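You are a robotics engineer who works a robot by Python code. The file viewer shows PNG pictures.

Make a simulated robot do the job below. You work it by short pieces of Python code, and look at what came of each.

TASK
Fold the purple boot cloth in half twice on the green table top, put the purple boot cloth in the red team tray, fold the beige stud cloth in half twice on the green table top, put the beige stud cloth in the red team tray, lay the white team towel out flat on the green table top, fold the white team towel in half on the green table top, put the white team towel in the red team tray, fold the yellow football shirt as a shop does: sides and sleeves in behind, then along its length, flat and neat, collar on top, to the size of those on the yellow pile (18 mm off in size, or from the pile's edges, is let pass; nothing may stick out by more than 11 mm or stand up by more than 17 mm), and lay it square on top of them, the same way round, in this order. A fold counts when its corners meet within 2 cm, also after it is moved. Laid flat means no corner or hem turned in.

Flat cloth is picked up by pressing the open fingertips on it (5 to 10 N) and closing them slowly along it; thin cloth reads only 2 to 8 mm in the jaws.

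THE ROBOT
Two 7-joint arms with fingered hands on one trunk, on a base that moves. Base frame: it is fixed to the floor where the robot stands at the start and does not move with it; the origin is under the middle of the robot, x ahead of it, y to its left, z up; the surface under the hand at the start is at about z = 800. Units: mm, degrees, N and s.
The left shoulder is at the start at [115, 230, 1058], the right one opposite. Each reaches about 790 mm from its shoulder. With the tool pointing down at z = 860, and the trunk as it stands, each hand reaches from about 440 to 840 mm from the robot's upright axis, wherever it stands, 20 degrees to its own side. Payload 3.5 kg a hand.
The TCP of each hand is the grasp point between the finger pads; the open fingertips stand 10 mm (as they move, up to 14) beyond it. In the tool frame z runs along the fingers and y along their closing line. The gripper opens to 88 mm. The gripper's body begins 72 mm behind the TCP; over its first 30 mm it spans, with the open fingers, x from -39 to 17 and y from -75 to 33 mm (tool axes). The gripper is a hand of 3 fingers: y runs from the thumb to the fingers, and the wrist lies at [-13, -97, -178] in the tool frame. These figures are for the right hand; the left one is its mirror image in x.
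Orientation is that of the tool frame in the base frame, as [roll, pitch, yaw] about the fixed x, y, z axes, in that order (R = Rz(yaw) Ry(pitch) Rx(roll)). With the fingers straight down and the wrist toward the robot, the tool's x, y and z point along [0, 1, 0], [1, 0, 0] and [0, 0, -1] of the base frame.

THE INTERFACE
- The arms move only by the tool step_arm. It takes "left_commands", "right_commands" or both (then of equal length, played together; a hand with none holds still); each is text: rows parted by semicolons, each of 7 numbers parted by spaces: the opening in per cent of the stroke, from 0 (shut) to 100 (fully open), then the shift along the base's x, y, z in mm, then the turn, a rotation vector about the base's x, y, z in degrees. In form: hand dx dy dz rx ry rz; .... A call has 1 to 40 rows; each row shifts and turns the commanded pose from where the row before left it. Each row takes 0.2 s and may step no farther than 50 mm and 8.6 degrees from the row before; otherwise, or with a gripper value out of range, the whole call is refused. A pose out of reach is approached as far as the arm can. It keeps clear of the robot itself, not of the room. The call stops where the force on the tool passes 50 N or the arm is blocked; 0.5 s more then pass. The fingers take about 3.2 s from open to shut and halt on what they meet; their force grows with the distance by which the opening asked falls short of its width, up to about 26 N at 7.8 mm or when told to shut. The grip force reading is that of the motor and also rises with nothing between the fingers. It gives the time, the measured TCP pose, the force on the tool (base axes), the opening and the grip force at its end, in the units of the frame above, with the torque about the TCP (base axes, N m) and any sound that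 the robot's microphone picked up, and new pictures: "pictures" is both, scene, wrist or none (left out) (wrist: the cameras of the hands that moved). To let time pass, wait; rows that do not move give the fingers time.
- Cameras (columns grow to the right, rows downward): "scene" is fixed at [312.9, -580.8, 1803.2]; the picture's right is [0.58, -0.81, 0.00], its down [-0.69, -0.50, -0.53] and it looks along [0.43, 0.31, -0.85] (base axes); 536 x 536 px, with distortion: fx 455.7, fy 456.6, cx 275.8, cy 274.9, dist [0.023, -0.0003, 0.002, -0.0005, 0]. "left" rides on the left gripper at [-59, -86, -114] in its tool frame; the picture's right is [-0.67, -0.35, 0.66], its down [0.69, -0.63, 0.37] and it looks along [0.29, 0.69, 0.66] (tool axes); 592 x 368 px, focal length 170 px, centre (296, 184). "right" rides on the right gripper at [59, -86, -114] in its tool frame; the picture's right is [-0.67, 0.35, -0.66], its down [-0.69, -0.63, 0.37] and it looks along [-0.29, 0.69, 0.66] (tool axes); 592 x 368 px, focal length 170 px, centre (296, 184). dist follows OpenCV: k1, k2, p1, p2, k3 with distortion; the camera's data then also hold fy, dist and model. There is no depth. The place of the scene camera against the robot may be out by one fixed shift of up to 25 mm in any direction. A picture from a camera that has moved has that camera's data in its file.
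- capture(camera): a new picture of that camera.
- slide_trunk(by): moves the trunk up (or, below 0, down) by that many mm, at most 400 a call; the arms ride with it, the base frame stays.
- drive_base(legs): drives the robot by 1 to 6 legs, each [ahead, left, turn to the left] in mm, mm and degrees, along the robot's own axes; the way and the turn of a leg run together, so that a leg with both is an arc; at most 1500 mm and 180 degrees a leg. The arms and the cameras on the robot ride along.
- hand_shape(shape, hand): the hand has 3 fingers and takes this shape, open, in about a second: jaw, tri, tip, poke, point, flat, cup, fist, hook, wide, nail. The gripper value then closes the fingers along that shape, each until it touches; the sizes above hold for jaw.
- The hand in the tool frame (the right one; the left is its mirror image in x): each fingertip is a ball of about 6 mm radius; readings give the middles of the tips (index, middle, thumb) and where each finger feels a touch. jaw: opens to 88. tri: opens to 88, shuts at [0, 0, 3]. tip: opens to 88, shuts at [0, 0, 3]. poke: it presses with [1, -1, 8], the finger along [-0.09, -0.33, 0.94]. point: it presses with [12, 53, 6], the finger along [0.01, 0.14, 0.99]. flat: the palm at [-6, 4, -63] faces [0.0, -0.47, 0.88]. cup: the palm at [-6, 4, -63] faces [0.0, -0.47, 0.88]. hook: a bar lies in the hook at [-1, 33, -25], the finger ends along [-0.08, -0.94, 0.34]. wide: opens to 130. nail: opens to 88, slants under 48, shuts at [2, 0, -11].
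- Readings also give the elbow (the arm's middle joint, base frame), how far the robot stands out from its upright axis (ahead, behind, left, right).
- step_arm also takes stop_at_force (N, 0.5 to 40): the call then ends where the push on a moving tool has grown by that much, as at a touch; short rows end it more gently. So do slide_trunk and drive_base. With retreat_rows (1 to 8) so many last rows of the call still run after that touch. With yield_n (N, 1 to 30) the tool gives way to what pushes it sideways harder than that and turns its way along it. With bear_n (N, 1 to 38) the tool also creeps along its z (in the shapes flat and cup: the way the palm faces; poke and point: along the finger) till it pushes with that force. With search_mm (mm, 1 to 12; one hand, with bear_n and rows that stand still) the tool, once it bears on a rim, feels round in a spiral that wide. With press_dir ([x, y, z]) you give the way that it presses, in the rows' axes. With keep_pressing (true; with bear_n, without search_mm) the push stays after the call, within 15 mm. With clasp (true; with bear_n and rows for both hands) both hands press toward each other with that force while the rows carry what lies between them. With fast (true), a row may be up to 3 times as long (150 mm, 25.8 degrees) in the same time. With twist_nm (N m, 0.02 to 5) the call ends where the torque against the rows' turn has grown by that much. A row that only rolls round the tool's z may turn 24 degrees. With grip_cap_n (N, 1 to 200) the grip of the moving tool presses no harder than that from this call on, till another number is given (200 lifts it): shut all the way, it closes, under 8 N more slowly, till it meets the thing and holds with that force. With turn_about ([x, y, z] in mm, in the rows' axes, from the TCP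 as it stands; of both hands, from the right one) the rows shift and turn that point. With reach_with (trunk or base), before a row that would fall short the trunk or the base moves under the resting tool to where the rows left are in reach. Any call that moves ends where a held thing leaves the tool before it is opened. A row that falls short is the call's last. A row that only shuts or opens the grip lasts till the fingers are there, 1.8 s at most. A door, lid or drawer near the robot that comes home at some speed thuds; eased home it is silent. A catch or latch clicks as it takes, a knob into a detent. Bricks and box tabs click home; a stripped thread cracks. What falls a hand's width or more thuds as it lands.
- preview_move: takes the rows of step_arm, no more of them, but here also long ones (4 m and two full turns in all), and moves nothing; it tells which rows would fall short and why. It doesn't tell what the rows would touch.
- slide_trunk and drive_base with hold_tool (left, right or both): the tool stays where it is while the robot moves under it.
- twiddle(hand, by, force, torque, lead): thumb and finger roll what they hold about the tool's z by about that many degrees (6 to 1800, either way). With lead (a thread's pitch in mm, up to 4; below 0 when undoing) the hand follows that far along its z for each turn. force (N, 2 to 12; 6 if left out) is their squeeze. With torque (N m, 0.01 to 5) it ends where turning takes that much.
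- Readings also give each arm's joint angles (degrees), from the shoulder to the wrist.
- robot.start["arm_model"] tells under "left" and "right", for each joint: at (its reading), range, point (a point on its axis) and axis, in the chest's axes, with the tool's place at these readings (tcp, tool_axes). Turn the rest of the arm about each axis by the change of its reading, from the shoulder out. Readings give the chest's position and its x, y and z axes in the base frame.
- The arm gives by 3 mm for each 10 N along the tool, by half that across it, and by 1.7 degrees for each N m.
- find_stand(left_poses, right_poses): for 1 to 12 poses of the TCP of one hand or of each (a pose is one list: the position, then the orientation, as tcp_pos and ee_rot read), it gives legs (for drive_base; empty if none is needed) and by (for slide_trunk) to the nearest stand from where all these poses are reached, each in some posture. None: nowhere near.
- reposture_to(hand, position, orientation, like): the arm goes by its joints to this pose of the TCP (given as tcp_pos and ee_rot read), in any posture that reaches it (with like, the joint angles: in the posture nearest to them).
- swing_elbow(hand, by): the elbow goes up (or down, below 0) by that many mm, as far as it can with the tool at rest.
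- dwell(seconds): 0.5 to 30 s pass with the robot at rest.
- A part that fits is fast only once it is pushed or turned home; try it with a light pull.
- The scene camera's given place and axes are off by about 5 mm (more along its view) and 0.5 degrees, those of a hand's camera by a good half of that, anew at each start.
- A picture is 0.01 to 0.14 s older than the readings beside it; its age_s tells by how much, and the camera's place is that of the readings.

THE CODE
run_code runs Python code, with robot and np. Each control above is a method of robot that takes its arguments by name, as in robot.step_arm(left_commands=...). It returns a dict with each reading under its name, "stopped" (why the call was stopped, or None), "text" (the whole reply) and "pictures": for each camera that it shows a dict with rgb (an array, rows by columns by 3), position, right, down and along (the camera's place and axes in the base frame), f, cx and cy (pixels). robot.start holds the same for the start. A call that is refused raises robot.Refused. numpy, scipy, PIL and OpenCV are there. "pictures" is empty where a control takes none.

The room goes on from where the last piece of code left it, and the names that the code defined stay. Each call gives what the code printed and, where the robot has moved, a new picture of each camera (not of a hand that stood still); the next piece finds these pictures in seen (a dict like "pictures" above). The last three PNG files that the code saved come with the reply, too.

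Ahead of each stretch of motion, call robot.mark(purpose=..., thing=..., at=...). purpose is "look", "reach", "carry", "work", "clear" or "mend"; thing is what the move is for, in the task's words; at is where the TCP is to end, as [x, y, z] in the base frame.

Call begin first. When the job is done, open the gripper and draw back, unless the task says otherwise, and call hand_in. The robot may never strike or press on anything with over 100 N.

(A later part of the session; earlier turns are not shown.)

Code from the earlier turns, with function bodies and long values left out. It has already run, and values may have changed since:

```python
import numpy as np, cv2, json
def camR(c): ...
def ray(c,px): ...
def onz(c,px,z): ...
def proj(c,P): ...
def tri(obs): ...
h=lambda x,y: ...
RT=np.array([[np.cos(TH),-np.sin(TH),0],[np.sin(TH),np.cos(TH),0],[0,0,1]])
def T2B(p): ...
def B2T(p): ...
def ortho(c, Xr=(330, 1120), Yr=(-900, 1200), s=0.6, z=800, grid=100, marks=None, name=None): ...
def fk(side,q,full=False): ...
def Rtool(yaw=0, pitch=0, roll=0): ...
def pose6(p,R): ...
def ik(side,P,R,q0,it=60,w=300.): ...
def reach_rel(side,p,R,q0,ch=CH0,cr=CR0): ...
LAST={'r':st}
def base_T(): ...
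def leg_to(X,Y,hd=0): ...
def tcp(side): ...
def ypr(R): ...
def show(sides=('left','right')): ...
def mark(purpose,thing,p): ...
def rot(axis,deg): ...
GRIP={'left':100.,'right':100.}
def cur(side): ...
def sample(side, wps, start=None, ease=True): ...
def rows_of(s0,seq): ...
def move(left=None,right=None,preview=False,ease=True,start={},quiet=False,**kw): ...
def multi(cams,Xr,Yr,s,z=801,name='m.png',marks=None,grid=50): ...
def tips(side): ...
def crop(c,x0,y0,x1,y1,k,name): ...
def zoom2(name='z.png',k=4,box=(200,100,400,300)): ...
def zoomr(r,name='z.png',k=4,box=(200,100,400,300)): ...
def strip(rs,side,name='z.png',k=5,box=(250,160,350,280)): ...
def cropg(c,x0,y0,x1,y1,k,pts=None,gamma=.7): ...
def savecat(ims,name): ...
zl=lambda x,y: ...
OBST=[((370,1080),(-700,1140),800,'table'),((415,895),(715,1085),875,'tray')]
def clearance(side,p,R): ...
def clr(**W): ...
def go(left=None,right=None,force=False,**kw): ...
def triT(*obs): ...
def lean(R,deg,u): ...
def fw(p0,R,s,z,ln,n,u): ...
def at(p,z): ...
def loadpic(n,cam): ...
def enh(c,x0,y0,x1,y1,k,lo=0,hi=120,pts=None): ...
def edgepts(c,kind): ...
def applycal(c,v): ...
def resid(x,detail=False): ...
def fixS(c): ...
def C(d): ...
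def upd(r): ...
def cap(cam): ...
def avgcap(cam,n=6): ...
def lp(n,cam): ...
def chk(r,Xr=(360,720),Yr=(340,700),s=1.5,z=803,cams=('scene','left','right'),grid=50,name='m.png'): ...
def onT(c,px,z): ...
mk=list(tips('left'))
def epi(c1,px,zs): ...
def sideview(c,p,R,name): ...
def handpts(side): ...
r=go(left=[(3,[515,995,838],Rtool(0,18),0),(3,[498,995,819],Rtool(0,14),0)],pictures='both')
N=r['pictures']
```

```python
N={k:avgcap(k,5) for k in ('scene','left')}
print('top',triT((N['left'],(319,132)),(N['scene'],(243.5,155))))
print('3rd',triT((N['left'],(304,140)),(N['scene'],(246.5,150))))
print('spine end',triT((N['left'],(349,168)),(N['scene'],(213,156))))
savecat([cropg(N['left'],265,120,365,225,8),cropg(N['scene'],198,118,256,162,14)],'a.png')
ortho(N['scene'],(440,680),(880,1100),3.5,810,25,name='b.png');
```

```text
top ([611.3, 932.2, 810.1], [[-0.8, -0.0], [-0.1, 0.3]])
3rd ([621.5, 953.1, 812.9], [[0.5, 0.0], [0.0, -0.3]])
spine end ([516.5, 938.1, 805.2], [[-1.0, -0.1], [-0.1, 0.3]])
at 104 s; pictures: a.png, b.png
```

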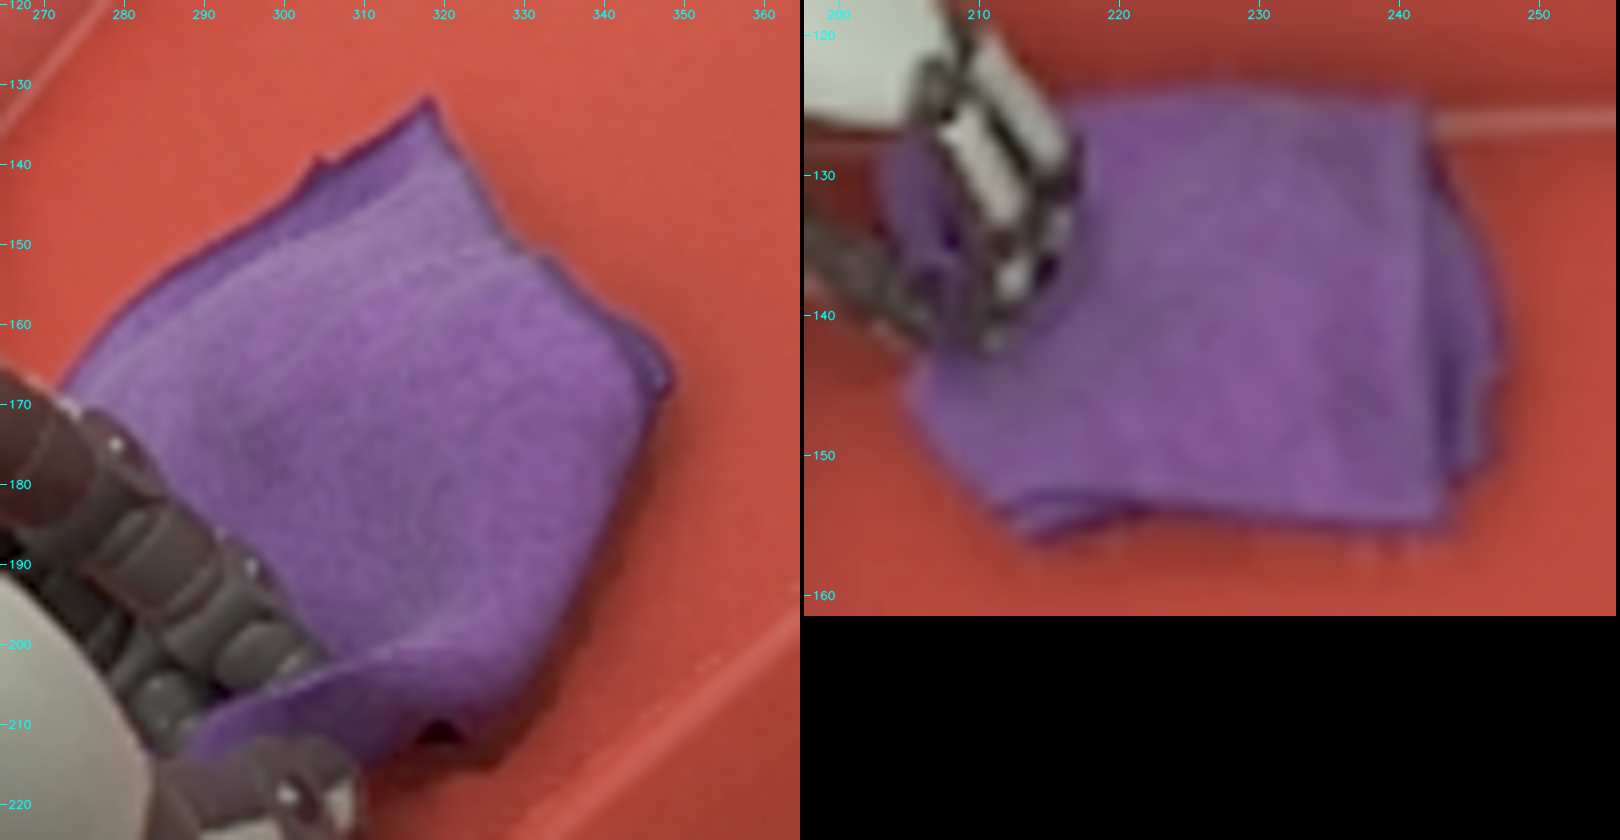

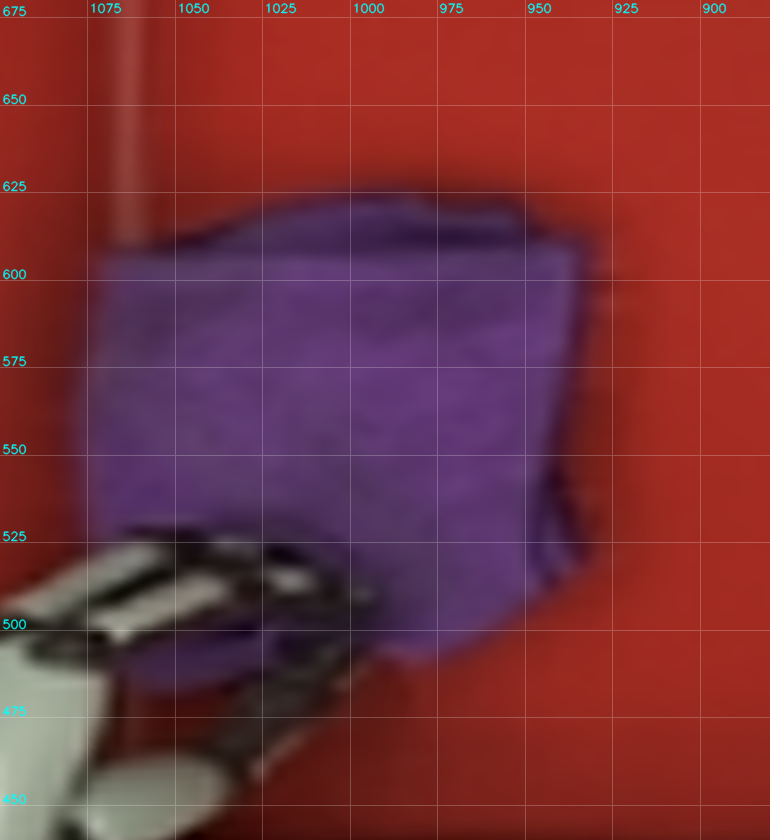

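```python
mark('mend','purple boot cloth',[485,992,965])
move(left=[(4,[530,995,880],Rtool(0,10),0),(4,[520,993,965],Rtool(-5,-5),0),(3,[485,992,965],Rtool(-5,-18),0),(4,[520,992,930],None,0),(4,[570,992,875],None,0),(4,[612,992,822],Rtool(-5,-25),0)],preview=True)
r=go(left=[(4,[530,995,880],Rtool(0,10),0),(4,[520,993,965],Rtool(-5,-5),0),(3,[490,992,968],Rtool(-5,-18),0)],pictures='both')
N={k:avgcap(k,3) for k in ('scene','left')}
savecat([cropg(N['left'],230,130,440,330,4),cropg(N['scene'],160,80,260,170,8)],'a.png')
```

```text
left 23 rows, max step [28.2  4.3]
left hand would fall short: row 22, 23 (row 22: the arm is stretched; short by 7.0 mm and 1.0 degrees; the last pose is in reach with the trunk moved by -150.0 mm; with reach_with the robot looks for a place from which the rows are in reach)
left fingertips at the last pose, as now bent (base frame): [[1156.0, 130.0, 817.0], [1169.0, 137.0, 817.0], [1155.0, 141.0, 824.0]]
left clearance (15.5, 'trayN4')
left 11 rows, max step [27.6  4.3]
t 106.5 stopped None base [-1.930e+01  4.988e+02  3.000e-01] chest z 1118.2
  left [490.2 991.9 968. ] ypr [ -4.9 -18.1  -0.1] w 10.1 gf 10.4 F [-0.  -0.9  0.9] q [48, 86, -25, 83, 117, -98, 33]
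  >> ["left joints allow a turn about the tool's z of: [70.0, -130.0]"]
at 109 s; pictures: scene, left, a.png
```

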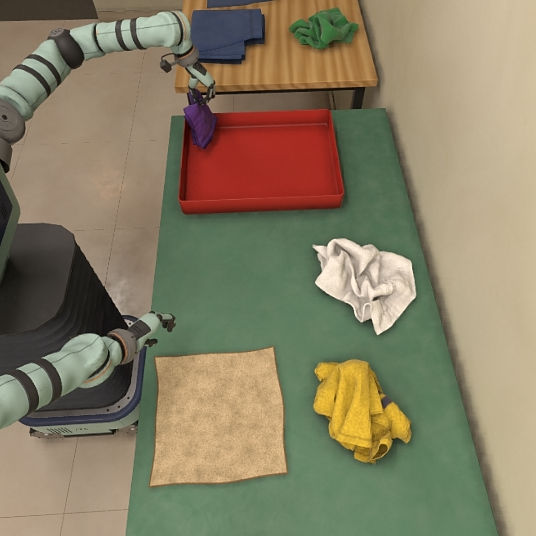

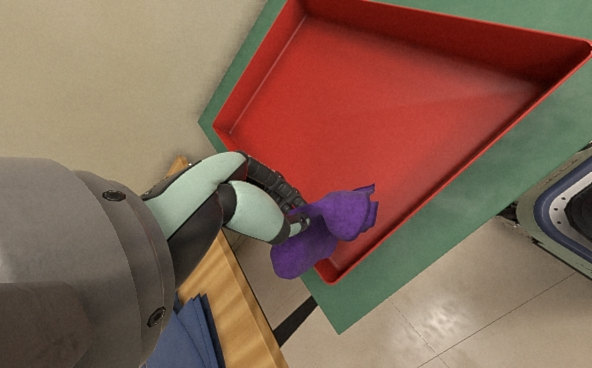

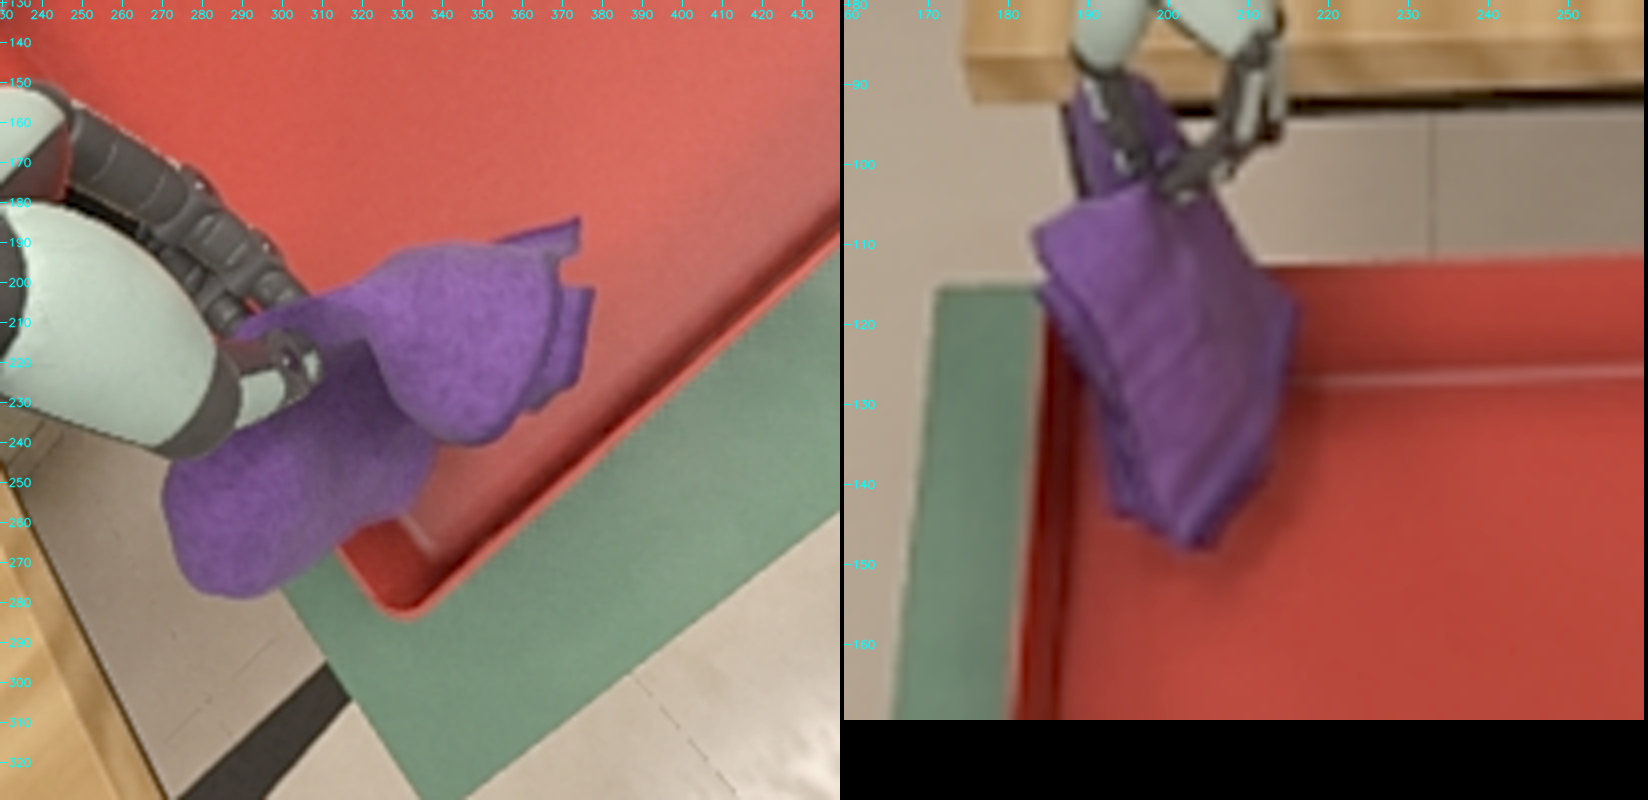

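```python
mark('carry','purple boot cloth',[606,986,822])
r=go(left=[(2,[488,991,950],Rtool(-4,-22),0),(4,[528,990,918],None,0),(4,[572,988,868],Rtool(-3,-22),0),(4,[608,986,823],Rtool(-2,-17),0)],pictures='both')
N={k:avgcap(k,3) for k in ('scene','left')}
savecat([cropg(N['left'],250,110,560,360,3),cropg(N['scene'],185,105,265,170,11)],'a.png')
multi([N['scene'],N['left']],(440,680),(880,1100),3.2,z=810,grid=25,name='b.png');
```

```text
left clearance (25.9, 'table5')
left 14 rows, max step [18.9  2. ]
t 113.1 stopped None base [-1.930e+01  4.988e+02  3.000e-01] chest z 1118.2
  left [607.3 985.8 823.4] ypr [ -2.3 -16.9  -0. ] w 10.1 gf 9.6 F [ 1.5 -1.1  0.9] q [64, 54, -33, 38, 92, -82, 10]
  >> ["left joints allow a turn about the tool's z of: [10.0, -70.0]"]
at 113 s; pictures: scene, left, a.png, b.png
```

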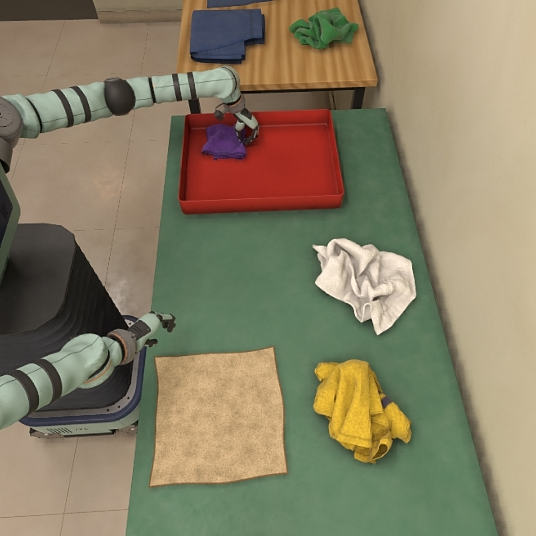

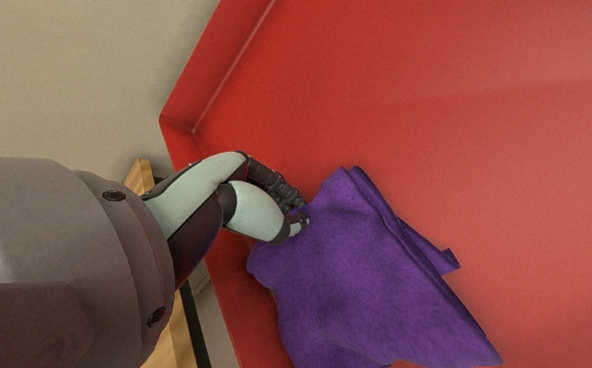

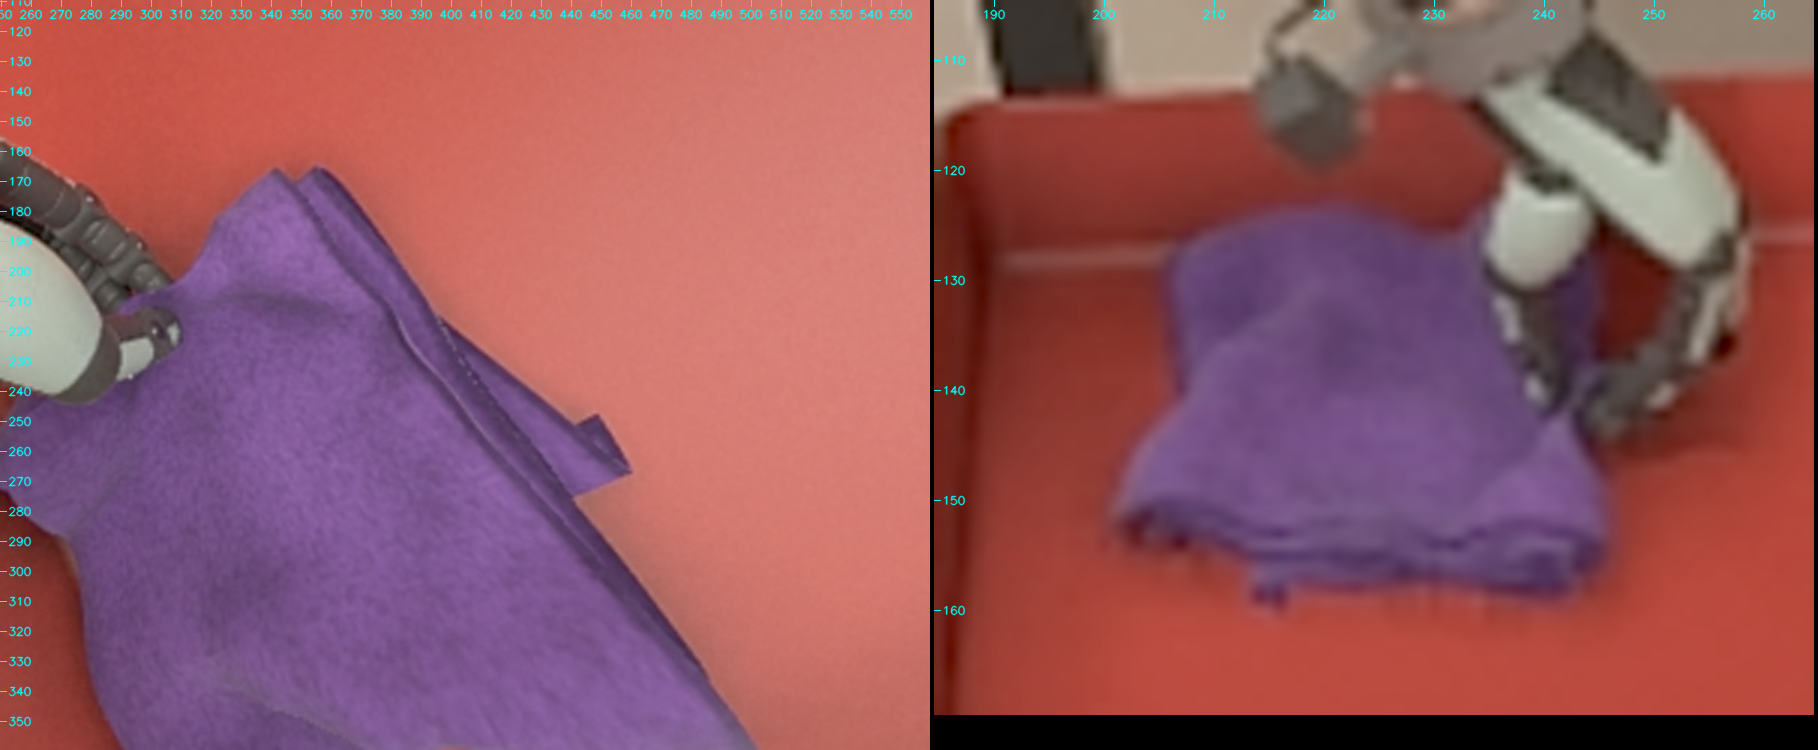

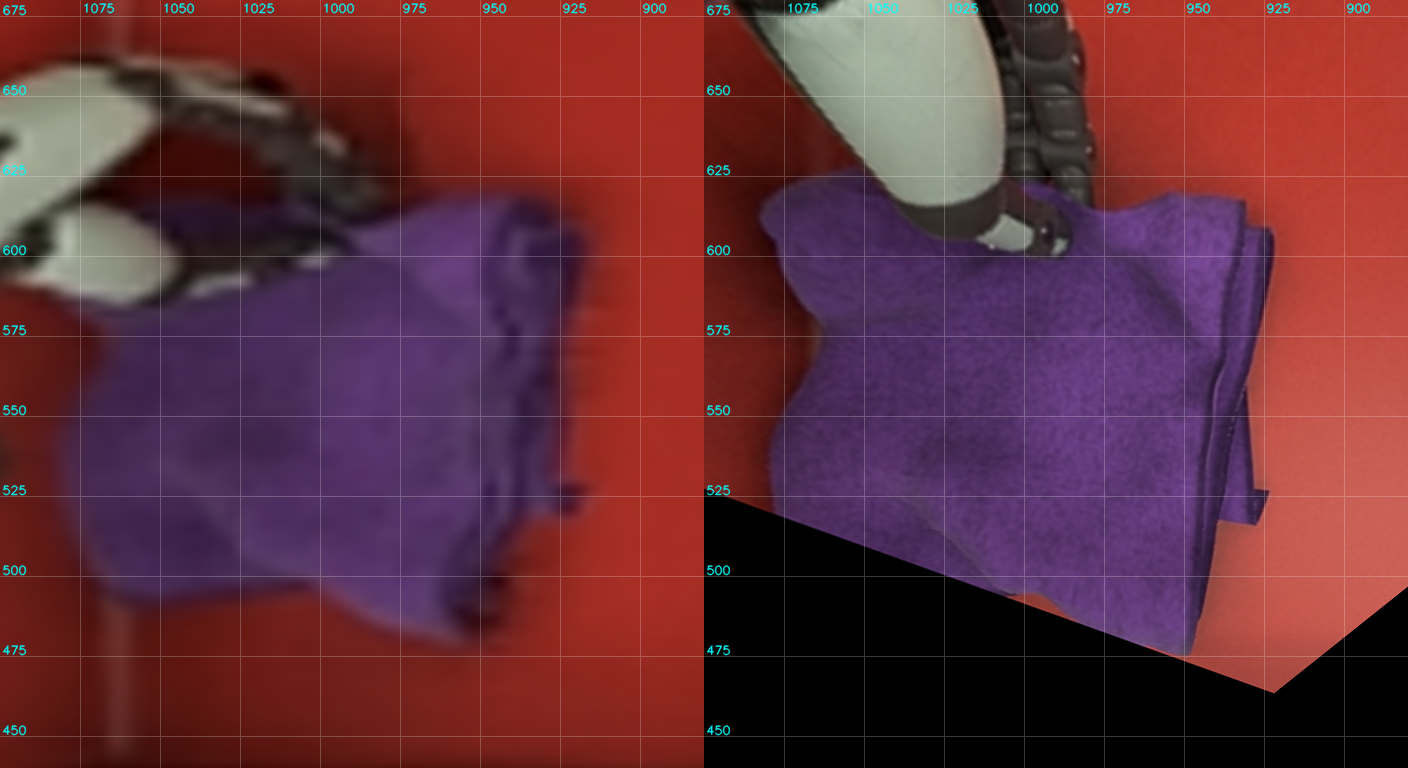

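```python
mark('mend','purple boot cloth',[610,985,890])
r=go(left=[(5,None,None,28),(5,[612,985,890],Rtool(-10,-5),34)],pictures='both')
N={k:avgcap(k,3) for k in ('scene','left')}
savecat([cropg(N['left'],230,110,520,368,3),cropg(N['scene'],185,105,265,170,11)],'a.png')
multi([N['scene'],N['left']],(440,680),(880,1100),3.2,z=810,grid=25,name='b.png');
```

```text
left clearance (26.4, 'table5')
left 10 rows, max step [19.8  2.8]
t 116.4 stopped None base [-1.930e+01  4.988e+02  3.000e-01] chest z 1118.2
  left [611.9 985.4 890.2] ypr [-9.6 -4.9  0.3] w 33.1 gf 0.0 F [ 0.4 -2.4  1.5] q [56, 64, -26, 57, 97, -78, 8]
  >> ["left joints allow a turn about the tool's z of: [20.0, -110.0]"]
at 116 s; pictures: scene, left, a.png, b.png
```

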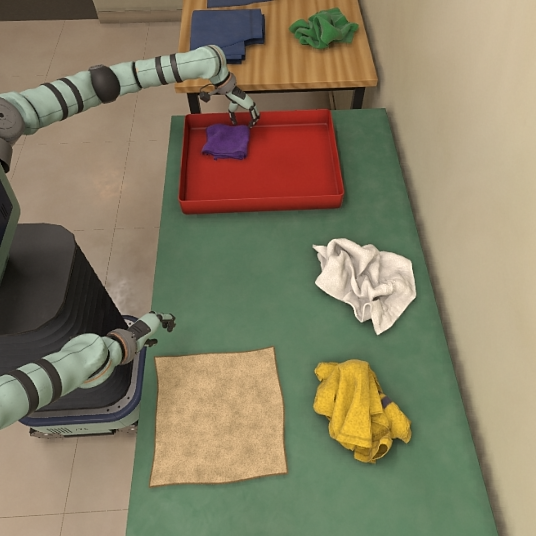

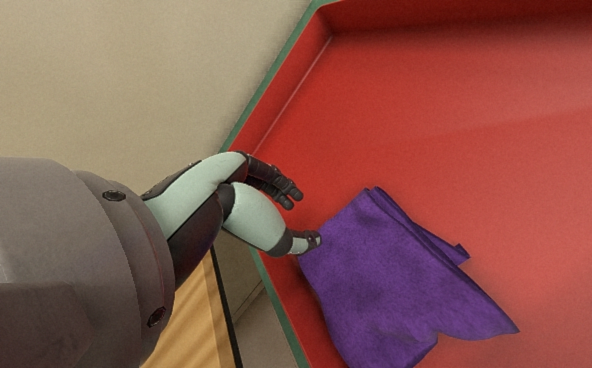

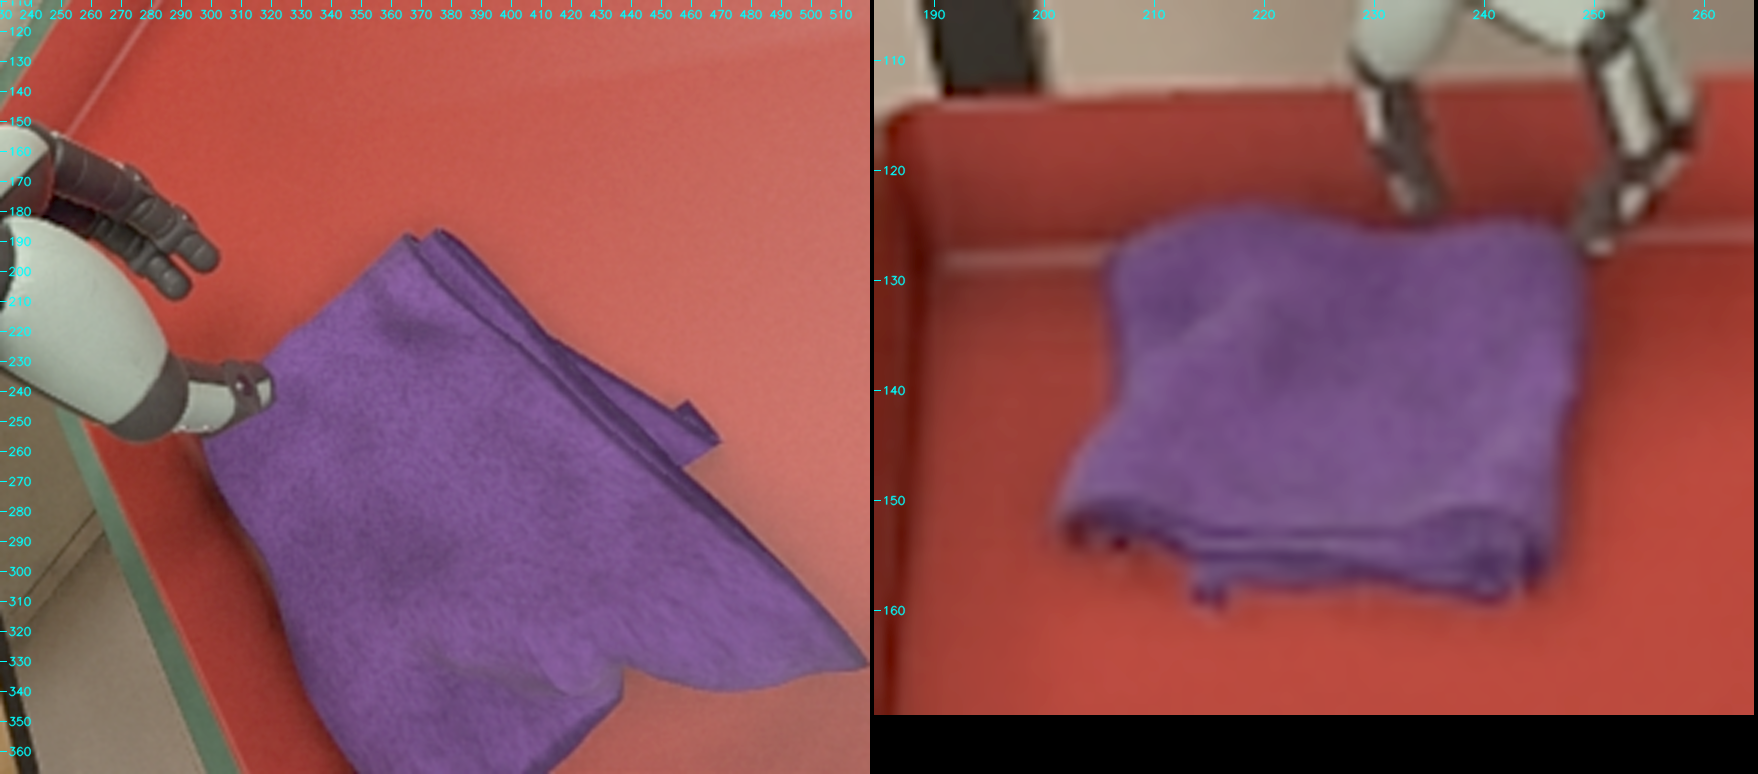

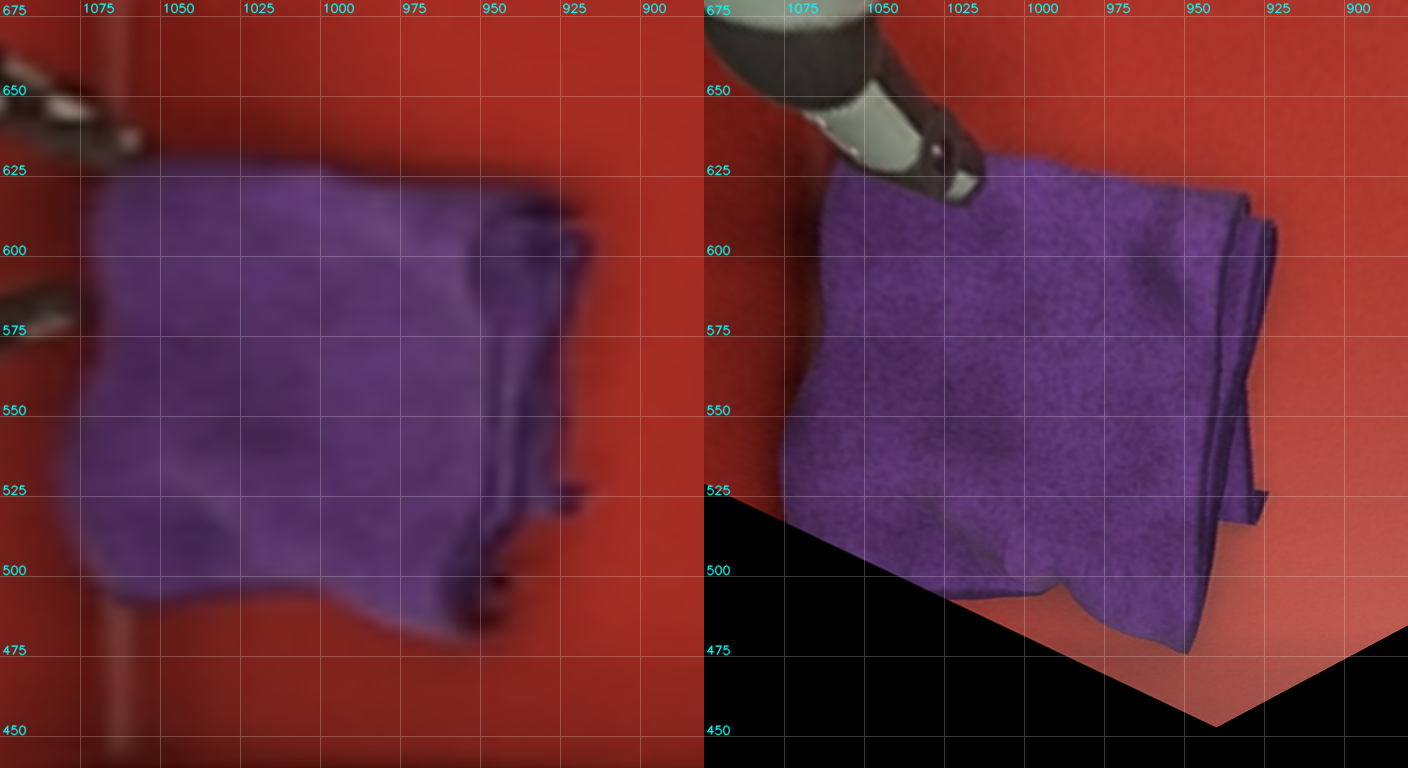

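```python
mark('mend','purple boot cloth',[612,985,890])
r=upd(robot.drive_base(legs=[leg_to(0,880,0)],hold_tool='left'));show()
RL=Rtool(-22,-8);RR_=Rtool(26,-8)
r=go(left=[(8,[620,1032,868],RL,34)],right=[(5,[560,880,915],Rtool(32,-2),34),(3,[608,948,868],RR_,34)],pictures='both')
mk=list(tips('left'))+list(tips('right'))
N={k:avgcap(k,2) for k in ('scene','left','right')}
multi([N['left'],N['right']],(460,680),(890,1090),3.6,z=812,grid=25,name='b.png',marks=mk);
```

```text
t 124.6 stopped None base [-2.000e-01  8.773e+02  0.000e+00] chest z 1118.2
  left [611.4 981.2 889.9] ypr [-9.9 -5.1  0.4] w 33.1 gf 0.1 F [ 1.1 -1.7 -0.5] q [70, 39, -47, 89, 75, -96, 74]
  right [448.8 665.9 924.4] ypr [48.  14.5  0.1] w 26.5 gf 0.1 F [0.4 0.3 0.7] q [131, 88, -145, 130, 165, 6, -72]
left clearance (50.9, 'trayL5')
right clearance (77.0, 'table5')
right hand would fall short: row 1, 2, 3, 4, 5 (row 1: joint 3, 5 at its end (1 is at the shoulder); short by 6.0 mm and 2.0 degrees; the last pose is in reach with the trunk moved by -100.0 mm; with reach_with the robot looks for a place from which the rows are in reach)
left fingertips at the last pose, as now bent (base frame): [[1196.0, 135.0, 862.0], [1210.0, 139.0, 862.0], [1188.0, 181.0, 869.0]]
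right fingertips at the last pose, as now bent (base frame): [[1139.0, 111.0, 862.0], [1133.0, 99.0, 862.0], [1102.0, 123.0, 869.0]]
Traceback (most recent call last):
  File "code65", line 5, in <module>
    r=go(left=[(8,[620,1032,868],RL,34)],right=[(5,[560,880,915],Rtool(32,-2),34),(3,[608,948,868],RR_,34)],pictures='both')
  File "code27", line 24, in go
    print(p['text']); raise RuntimeError('not in reach; nothing moved')
                      ^^^^^^^^^^^^^^^^^^^^^^^^^^^^^^^^^^^^^^^^^^^^^^^^^
RuntimeError: not in reach; nothing moved
at 125 s; pictures: scene, right, left
```

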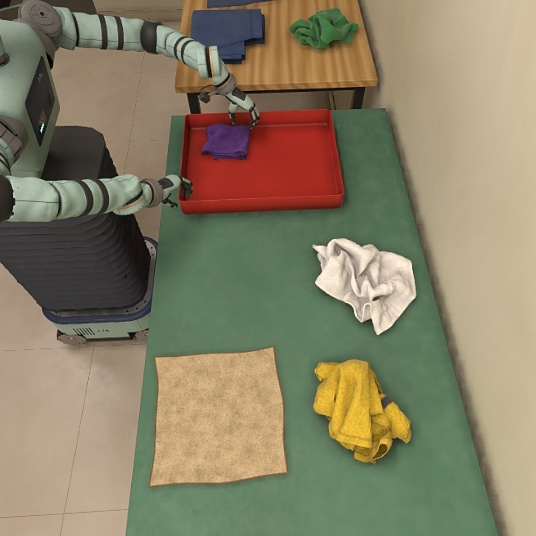

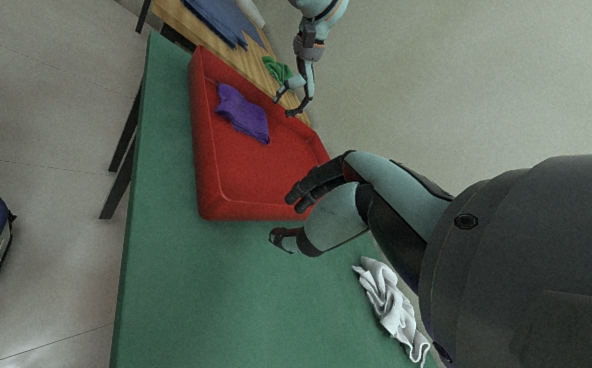

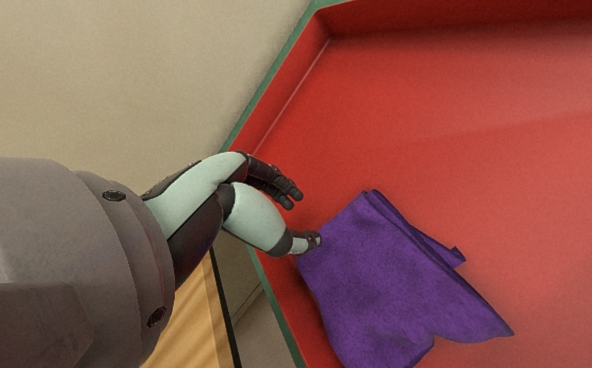

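```python
def chestT():
    r=LAST['r'];return B2T(r['chest position']),RT.T@np.array(r['chest axes']).T
def ikT(side,p,R,q0):
    ch,cr=chestT();return ik(side,cr.T@(np.array(p,float)-ch),cr.T@R,q0)
def armT(side,q):
    ch,cr=chestT();P,R,pp,ax=fk(side,q,True);return ch+cr@P,cr@R,ch+pp@cr.T
pt=np.array([560,800,950.]);Rt=Rtool(35,0)
q,e=ikT('right',pt,Rt,[60,50,-45,100,90,-70,30]);print(q.round(),e)
q0=np.array(LAST['r']['right_joint angles'])
for t in np.linspace(0,1,7):
    P,R,pp=armT('right',q0+(q-q0)*t);print(P.round(),pp[3].round(),ypr(R))
mark('mend','purple boot cloth',pt)
p6=pose6(pt,Rt)
r=upd(robot.reposture_to(hand='right',position=p6[:3],orientation=p6[3:],like=q.round(1).tolist()));show(['right'])
```

```text
[ 75.  49. -50. 102.  86. -84.  55.] 0.012773330265826943
[446. 667. 927.] [ 209.  396. 1257.] [48.  14.6 -0.1]
[438. 722. 932.] [ 246.  413. 1249.] [61.4 12.4  4.3]
[428. 760. 928.] [ 281.  431. 1229.] [71.1  6.6  7.2]
[434. 785. 923.] [ 310.  449. 1199.] [74.8 -0.   7.3]
[461. 804. 924.] [ 331.  465. 1160.] [70.2 -4.5  4.1]
[505. 814. 935.] [ 343.  480. 1115.] [56.5 -4.2  0.3]
[560. 800. 950.] [ 344.  493. 1067.] [35.  0. -0.]
t 127.1 stopped None base [-2.000e-01  8.773e+02  0.000e+00] chest z 1118.3
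  right [560.5 800.1 950. ] ypr [34.9  0.2  0.1] w 26.5 gf 0.1 F [0.7 0.3 1. ] q [75, 49, -51, 103, 86, -84, 56]
at 127 s; pictures: scene, right
```

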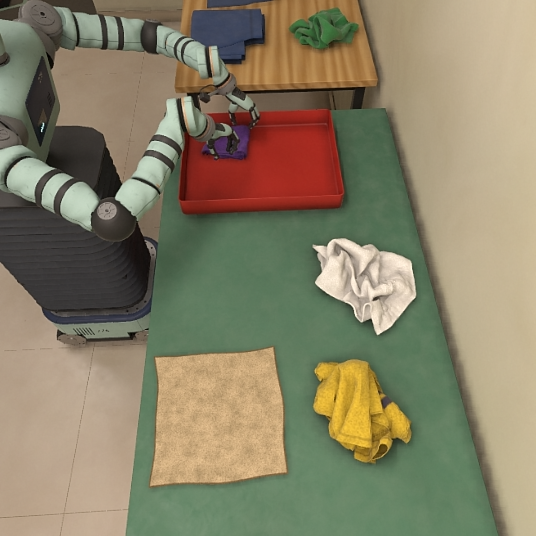

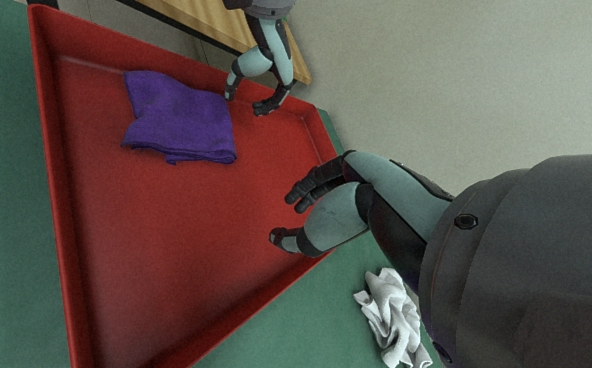

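```python
mark('mend','purple boot cloth',[608,948,862])
r=go(left=[(8,[620,1034,862],RL,34)],right=[(4,[595,900,915],Rtool(30,-4),34),(4,[608,948,862],RR_,34)],pictures='both')
mk=list(tips('left'))+list(tips('right'))
N={k:avgcap(k,2) for k in ('scene','left','right')}
multi([N['left'],N['right']],(460,680),(890,1090),3.6,z=812,grid=25,name='b.png',marks=mk);
```

```text
left clearance (45.9, 'trayL4')
right clearance (71.0, 'table5')
left 8 rows, max step [11.   1.6]
right 8 rows, max step [37.1  1.6]
t 129.5 stopped None base [-2.000e-01  8.773e+02  0.000e+00] chest z 1118.2
  left [ 620.1 1034.6  861.5] ypr [-21.8  -8.    0.1] w 33.1 gf 0.1 F [-0.5 -1.8 -0.9] q [65, 43, -44, 84, 81, -87, 48]
  right [607.7 948.6 862.5] ypr [26.3 -8.2  0.1] w 33.9 gf 0.1 F [1.1 0.3 2. ] q [85, 15, -61, 61, 77, -81, 60]
  >> ["left joints allow a turn about the tool's z of: [70.0, -30.0]", "right joints allow a turn about the tool's z of: [40.0, -50.0]"]
at 130 s; pictures: scene, right, left, b.png
```

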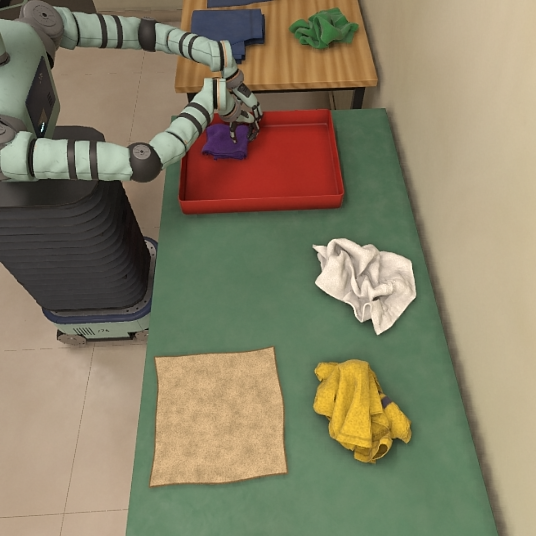

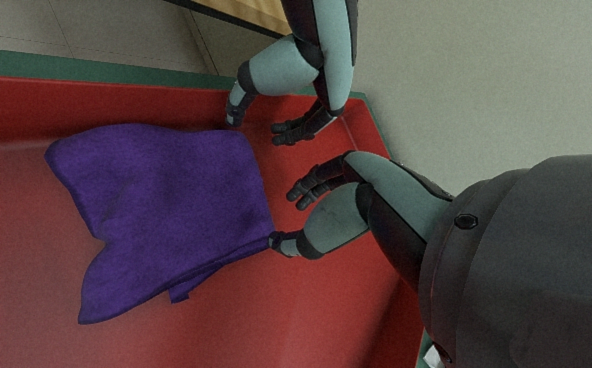

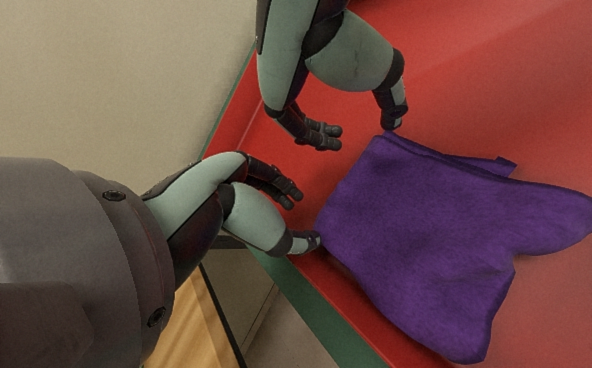

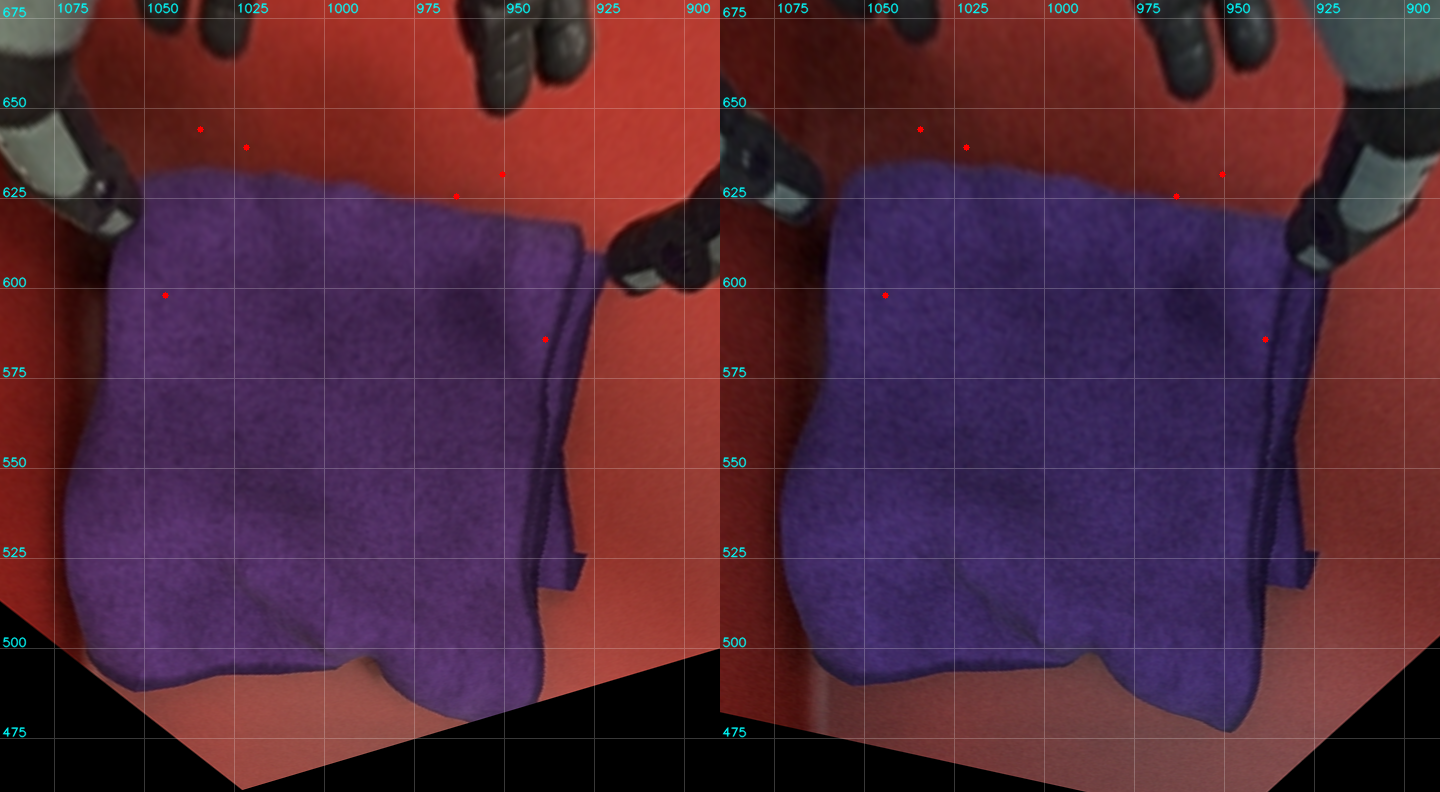

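```python
def pinch(targets,bear=4,w0=None,frac=1.,n=8,cap_n=10,pics='wrist'):
    # targets: side -> +1 if the fingers stay put, -1 if the thumb stays put, 0 symmetric
    W={}
    for s,sg in targets.items():
        p,R=tcp(s);w=GRIP[s]*.88;y=R[:,1].copy();y[2]=0;y/=np.linalg.norm(y)
        W[s]=[(n,p+sg*frac*(w-4)/2*y,None,(w,0)),(3,None,None,0)]
    r=move(**W,bear_n=bear,ease=False,grip_cap_n=cap_n,pictures=pics)
    for s in targets: print(s,r[s+'_fingertips'])
    return r
def touch(sides,bear=4,n=4):
    return move(**{s:[(n,None,None,None)] for s in sides},bear_n=bear)
RL=Rtool(-22,-9);RR_=Rtool(26,-9)
mark('mend','purple boot cloth',[614,954,818])
r=go(left=[(5,[626,1040,821],RL,38)],right=[(5,[614,954,821],RR_,38)],quiet=True)
r=touch(['left','right'])
r=pinch({'left':-1,'right':-1})
zoomr(r,'a.png',k=3,box=(180,80,440,340))
```

```text
left clearance (15.2, 'trayL4')
right clearance (29.4, 'table5')
  >> ["left joints allow a turn about the tool's z of: [60.0, -30.0]", "right joints allow a turn about the tool's z of: [40.0, -40.0]"]
left 4 rows, max step [0. 0.]
right 4 rows, max step [0. 0.]
t 132.3 stopped None base [-2.000e-01  8.772e+02  0.000e+00] chest z 1118.3
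  left [ 625.5 1040.4  818.6] ypr [-22.4  -9.   -0.5] w 37.8 gf 0.1 F [ 0.7 -0.6  4.1] q [63, 41, -44, 78, 78, -81, 42]
  right [613.8 953.  818.9] ypr [25.8 -9.2 -0.1] w 37.1 gf 0.0 F [-0.1 -0.9  2.4] q [83, 10, -62, 52, 74, -75, 54]
  >> ["left joints allow a turn about the tool's z of: [60.0, -30.0]", "right joints allow a turn about the tool's z of: [40.0, -40.0]"]
left 11 rows, max step [2.1 0. ]
right 11 rows, max step [2.1 0. ]
t 135.0 stopped None base [-2.000e-01  8.773e+02  0.000e+00] chest z 1118.3
  left [ 609.2 1046.   816.5] ypr [-22.5  -9.1  -0.5] w 10.5 gf 9.8 F [ 0.2 -4.6  5.6] q [60, 43, -44, 83, 78, -82, 44]
  right [597.7 946.2 818.1] ypr [25.8 -9.2  0. ] w 0.0 gf 10.2 F [0.3 2.3 4.1] q [81, 14, -63, 60, 73, -78, 59]
  >> ["left joints allow a turn about the tool's z of: [70.0, -50.0]", "right joints allow a turn about the tool's z of: [40.0, -50.0]"]
left [[-4.8, 7.5, 2.5], [9.3, 10.0, 2.5], [-1.0, -4.9, 0.4]]
right [[2.0, 4.1, 3.7], [-8.3, 2.0, 5.4], [0.2, -11.4, 4.0]]
at 135 s; pictures: scene, right, left, a.png
```

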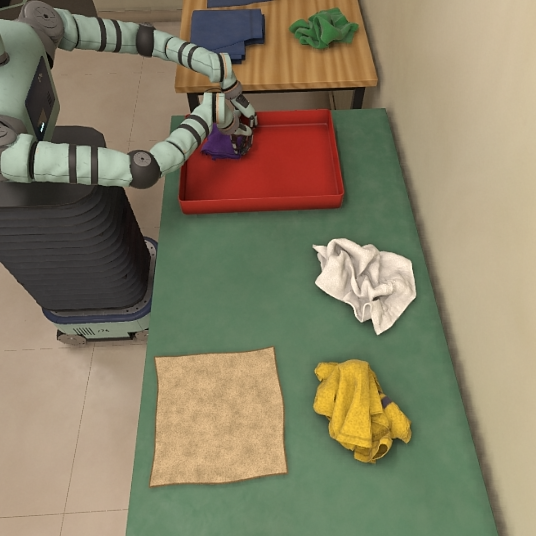

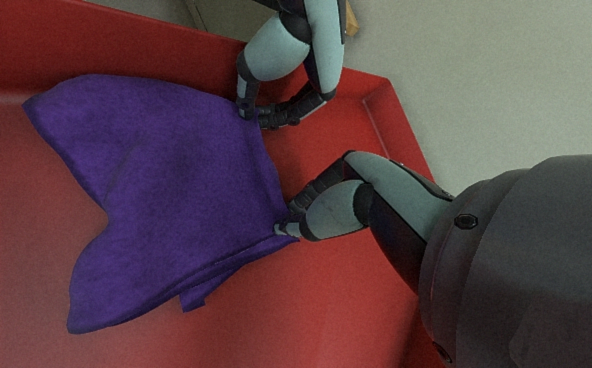

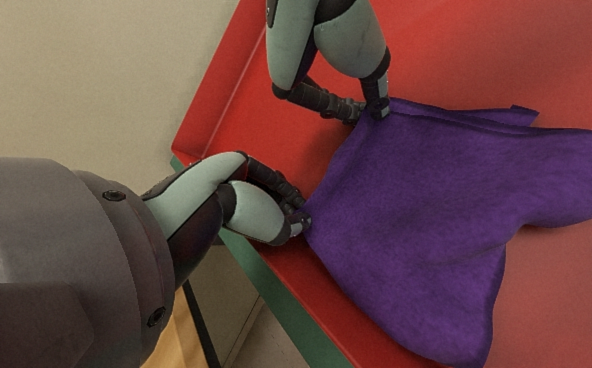

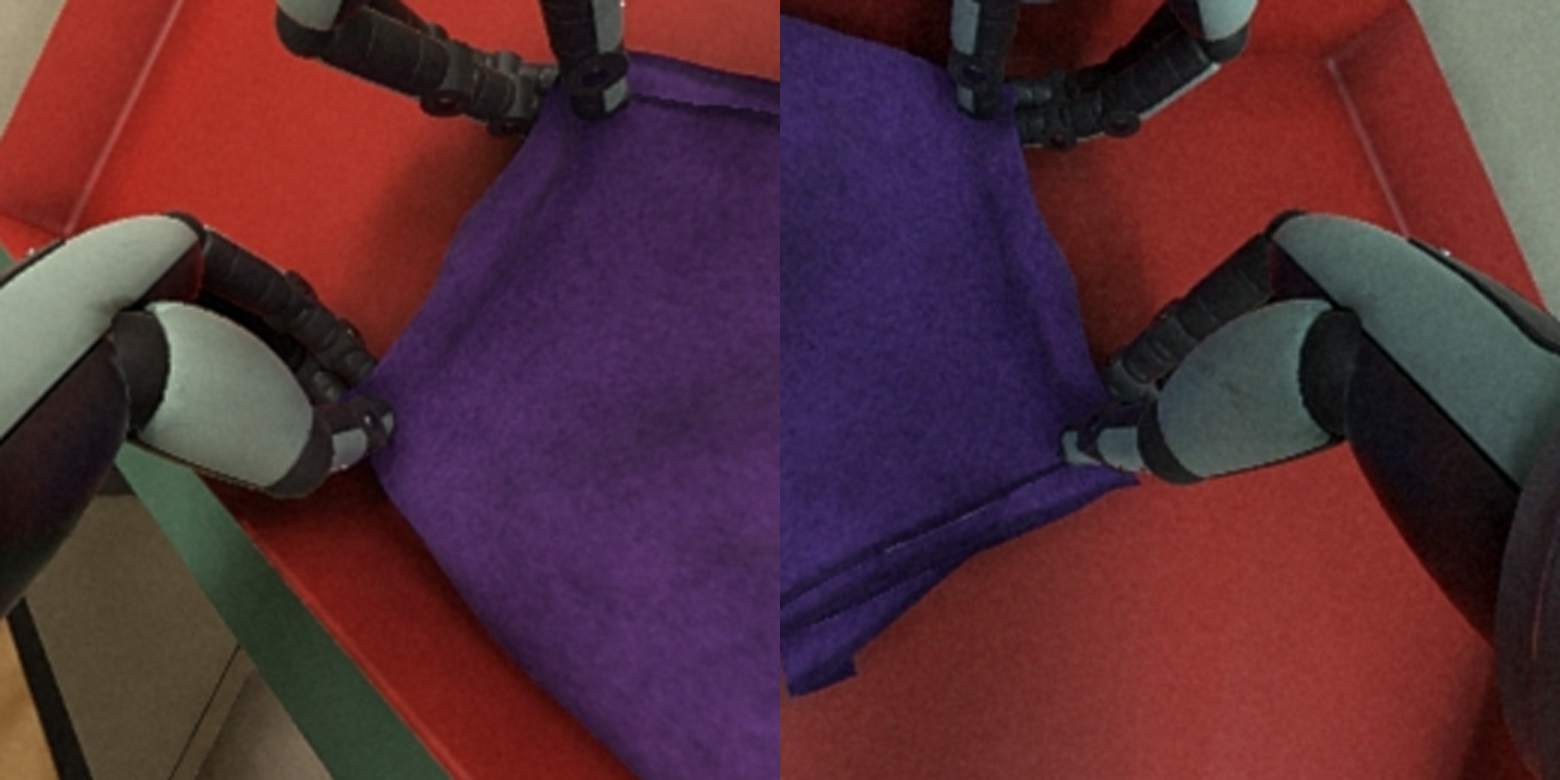

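```python
mark('mend','purple boot cloth',[560,935,985])
pl,Rl=tcp('left');pr,Rr_=tcp('right')
r=go(left=[(4,[585,1043,865],None,0),(4,[560,1038,935],Rtool(-22,0),0),(3,[565,1036,985],Rtool(-20,8),0)],
     right=[(4,[575,943,865],None,0),(4,[555,937,935],Rtool(26,0),0),(3,[565,935,985],Rtool(24,8),0)],pictures='both')
N={k:avgcap(k,3) for k in ('scene','left','right')}
savecat([cropg(N['left'],250,70,480,330,3),cropg(N['right'],110,70,340,330,3),cropg(N['scene'],195,80,265,170,6)],'a.png')
```

```text
left clearance (9.5, 'trayL4')
right clearance (31.0, 'table5')
left 11 rows, max step [20.6  2.7]
right 11 rows, max step [20.9  2.7]
t 138.2 stopped None base [-2.000e-01  8.773e+02  0.000e+00] chest z 1118.3
  left [ 566.3 1036.3  982.8] ypr [-19.5   7.9   0.3] w 5.5 gf 10.5 F [ 0.1 -1.9  1.5] q [64, 58, -36, 114, 80, -90, 68]
  right [565.2 934.1 983.7] ypr [24.3  8.1 -0.4] w 0.0 gf 9.8 F [-0.8  0.3  0.2] q [86, 29, -57, 96, 72, -94, 84]
  >> ["left joints allow a turn about the tool's z of: [120.0, -70.0]", "right joints allow a turn about the tool's z of: [80.0, -120.0]"]
at 140 s; pictures: scene, right, left, a.png
```

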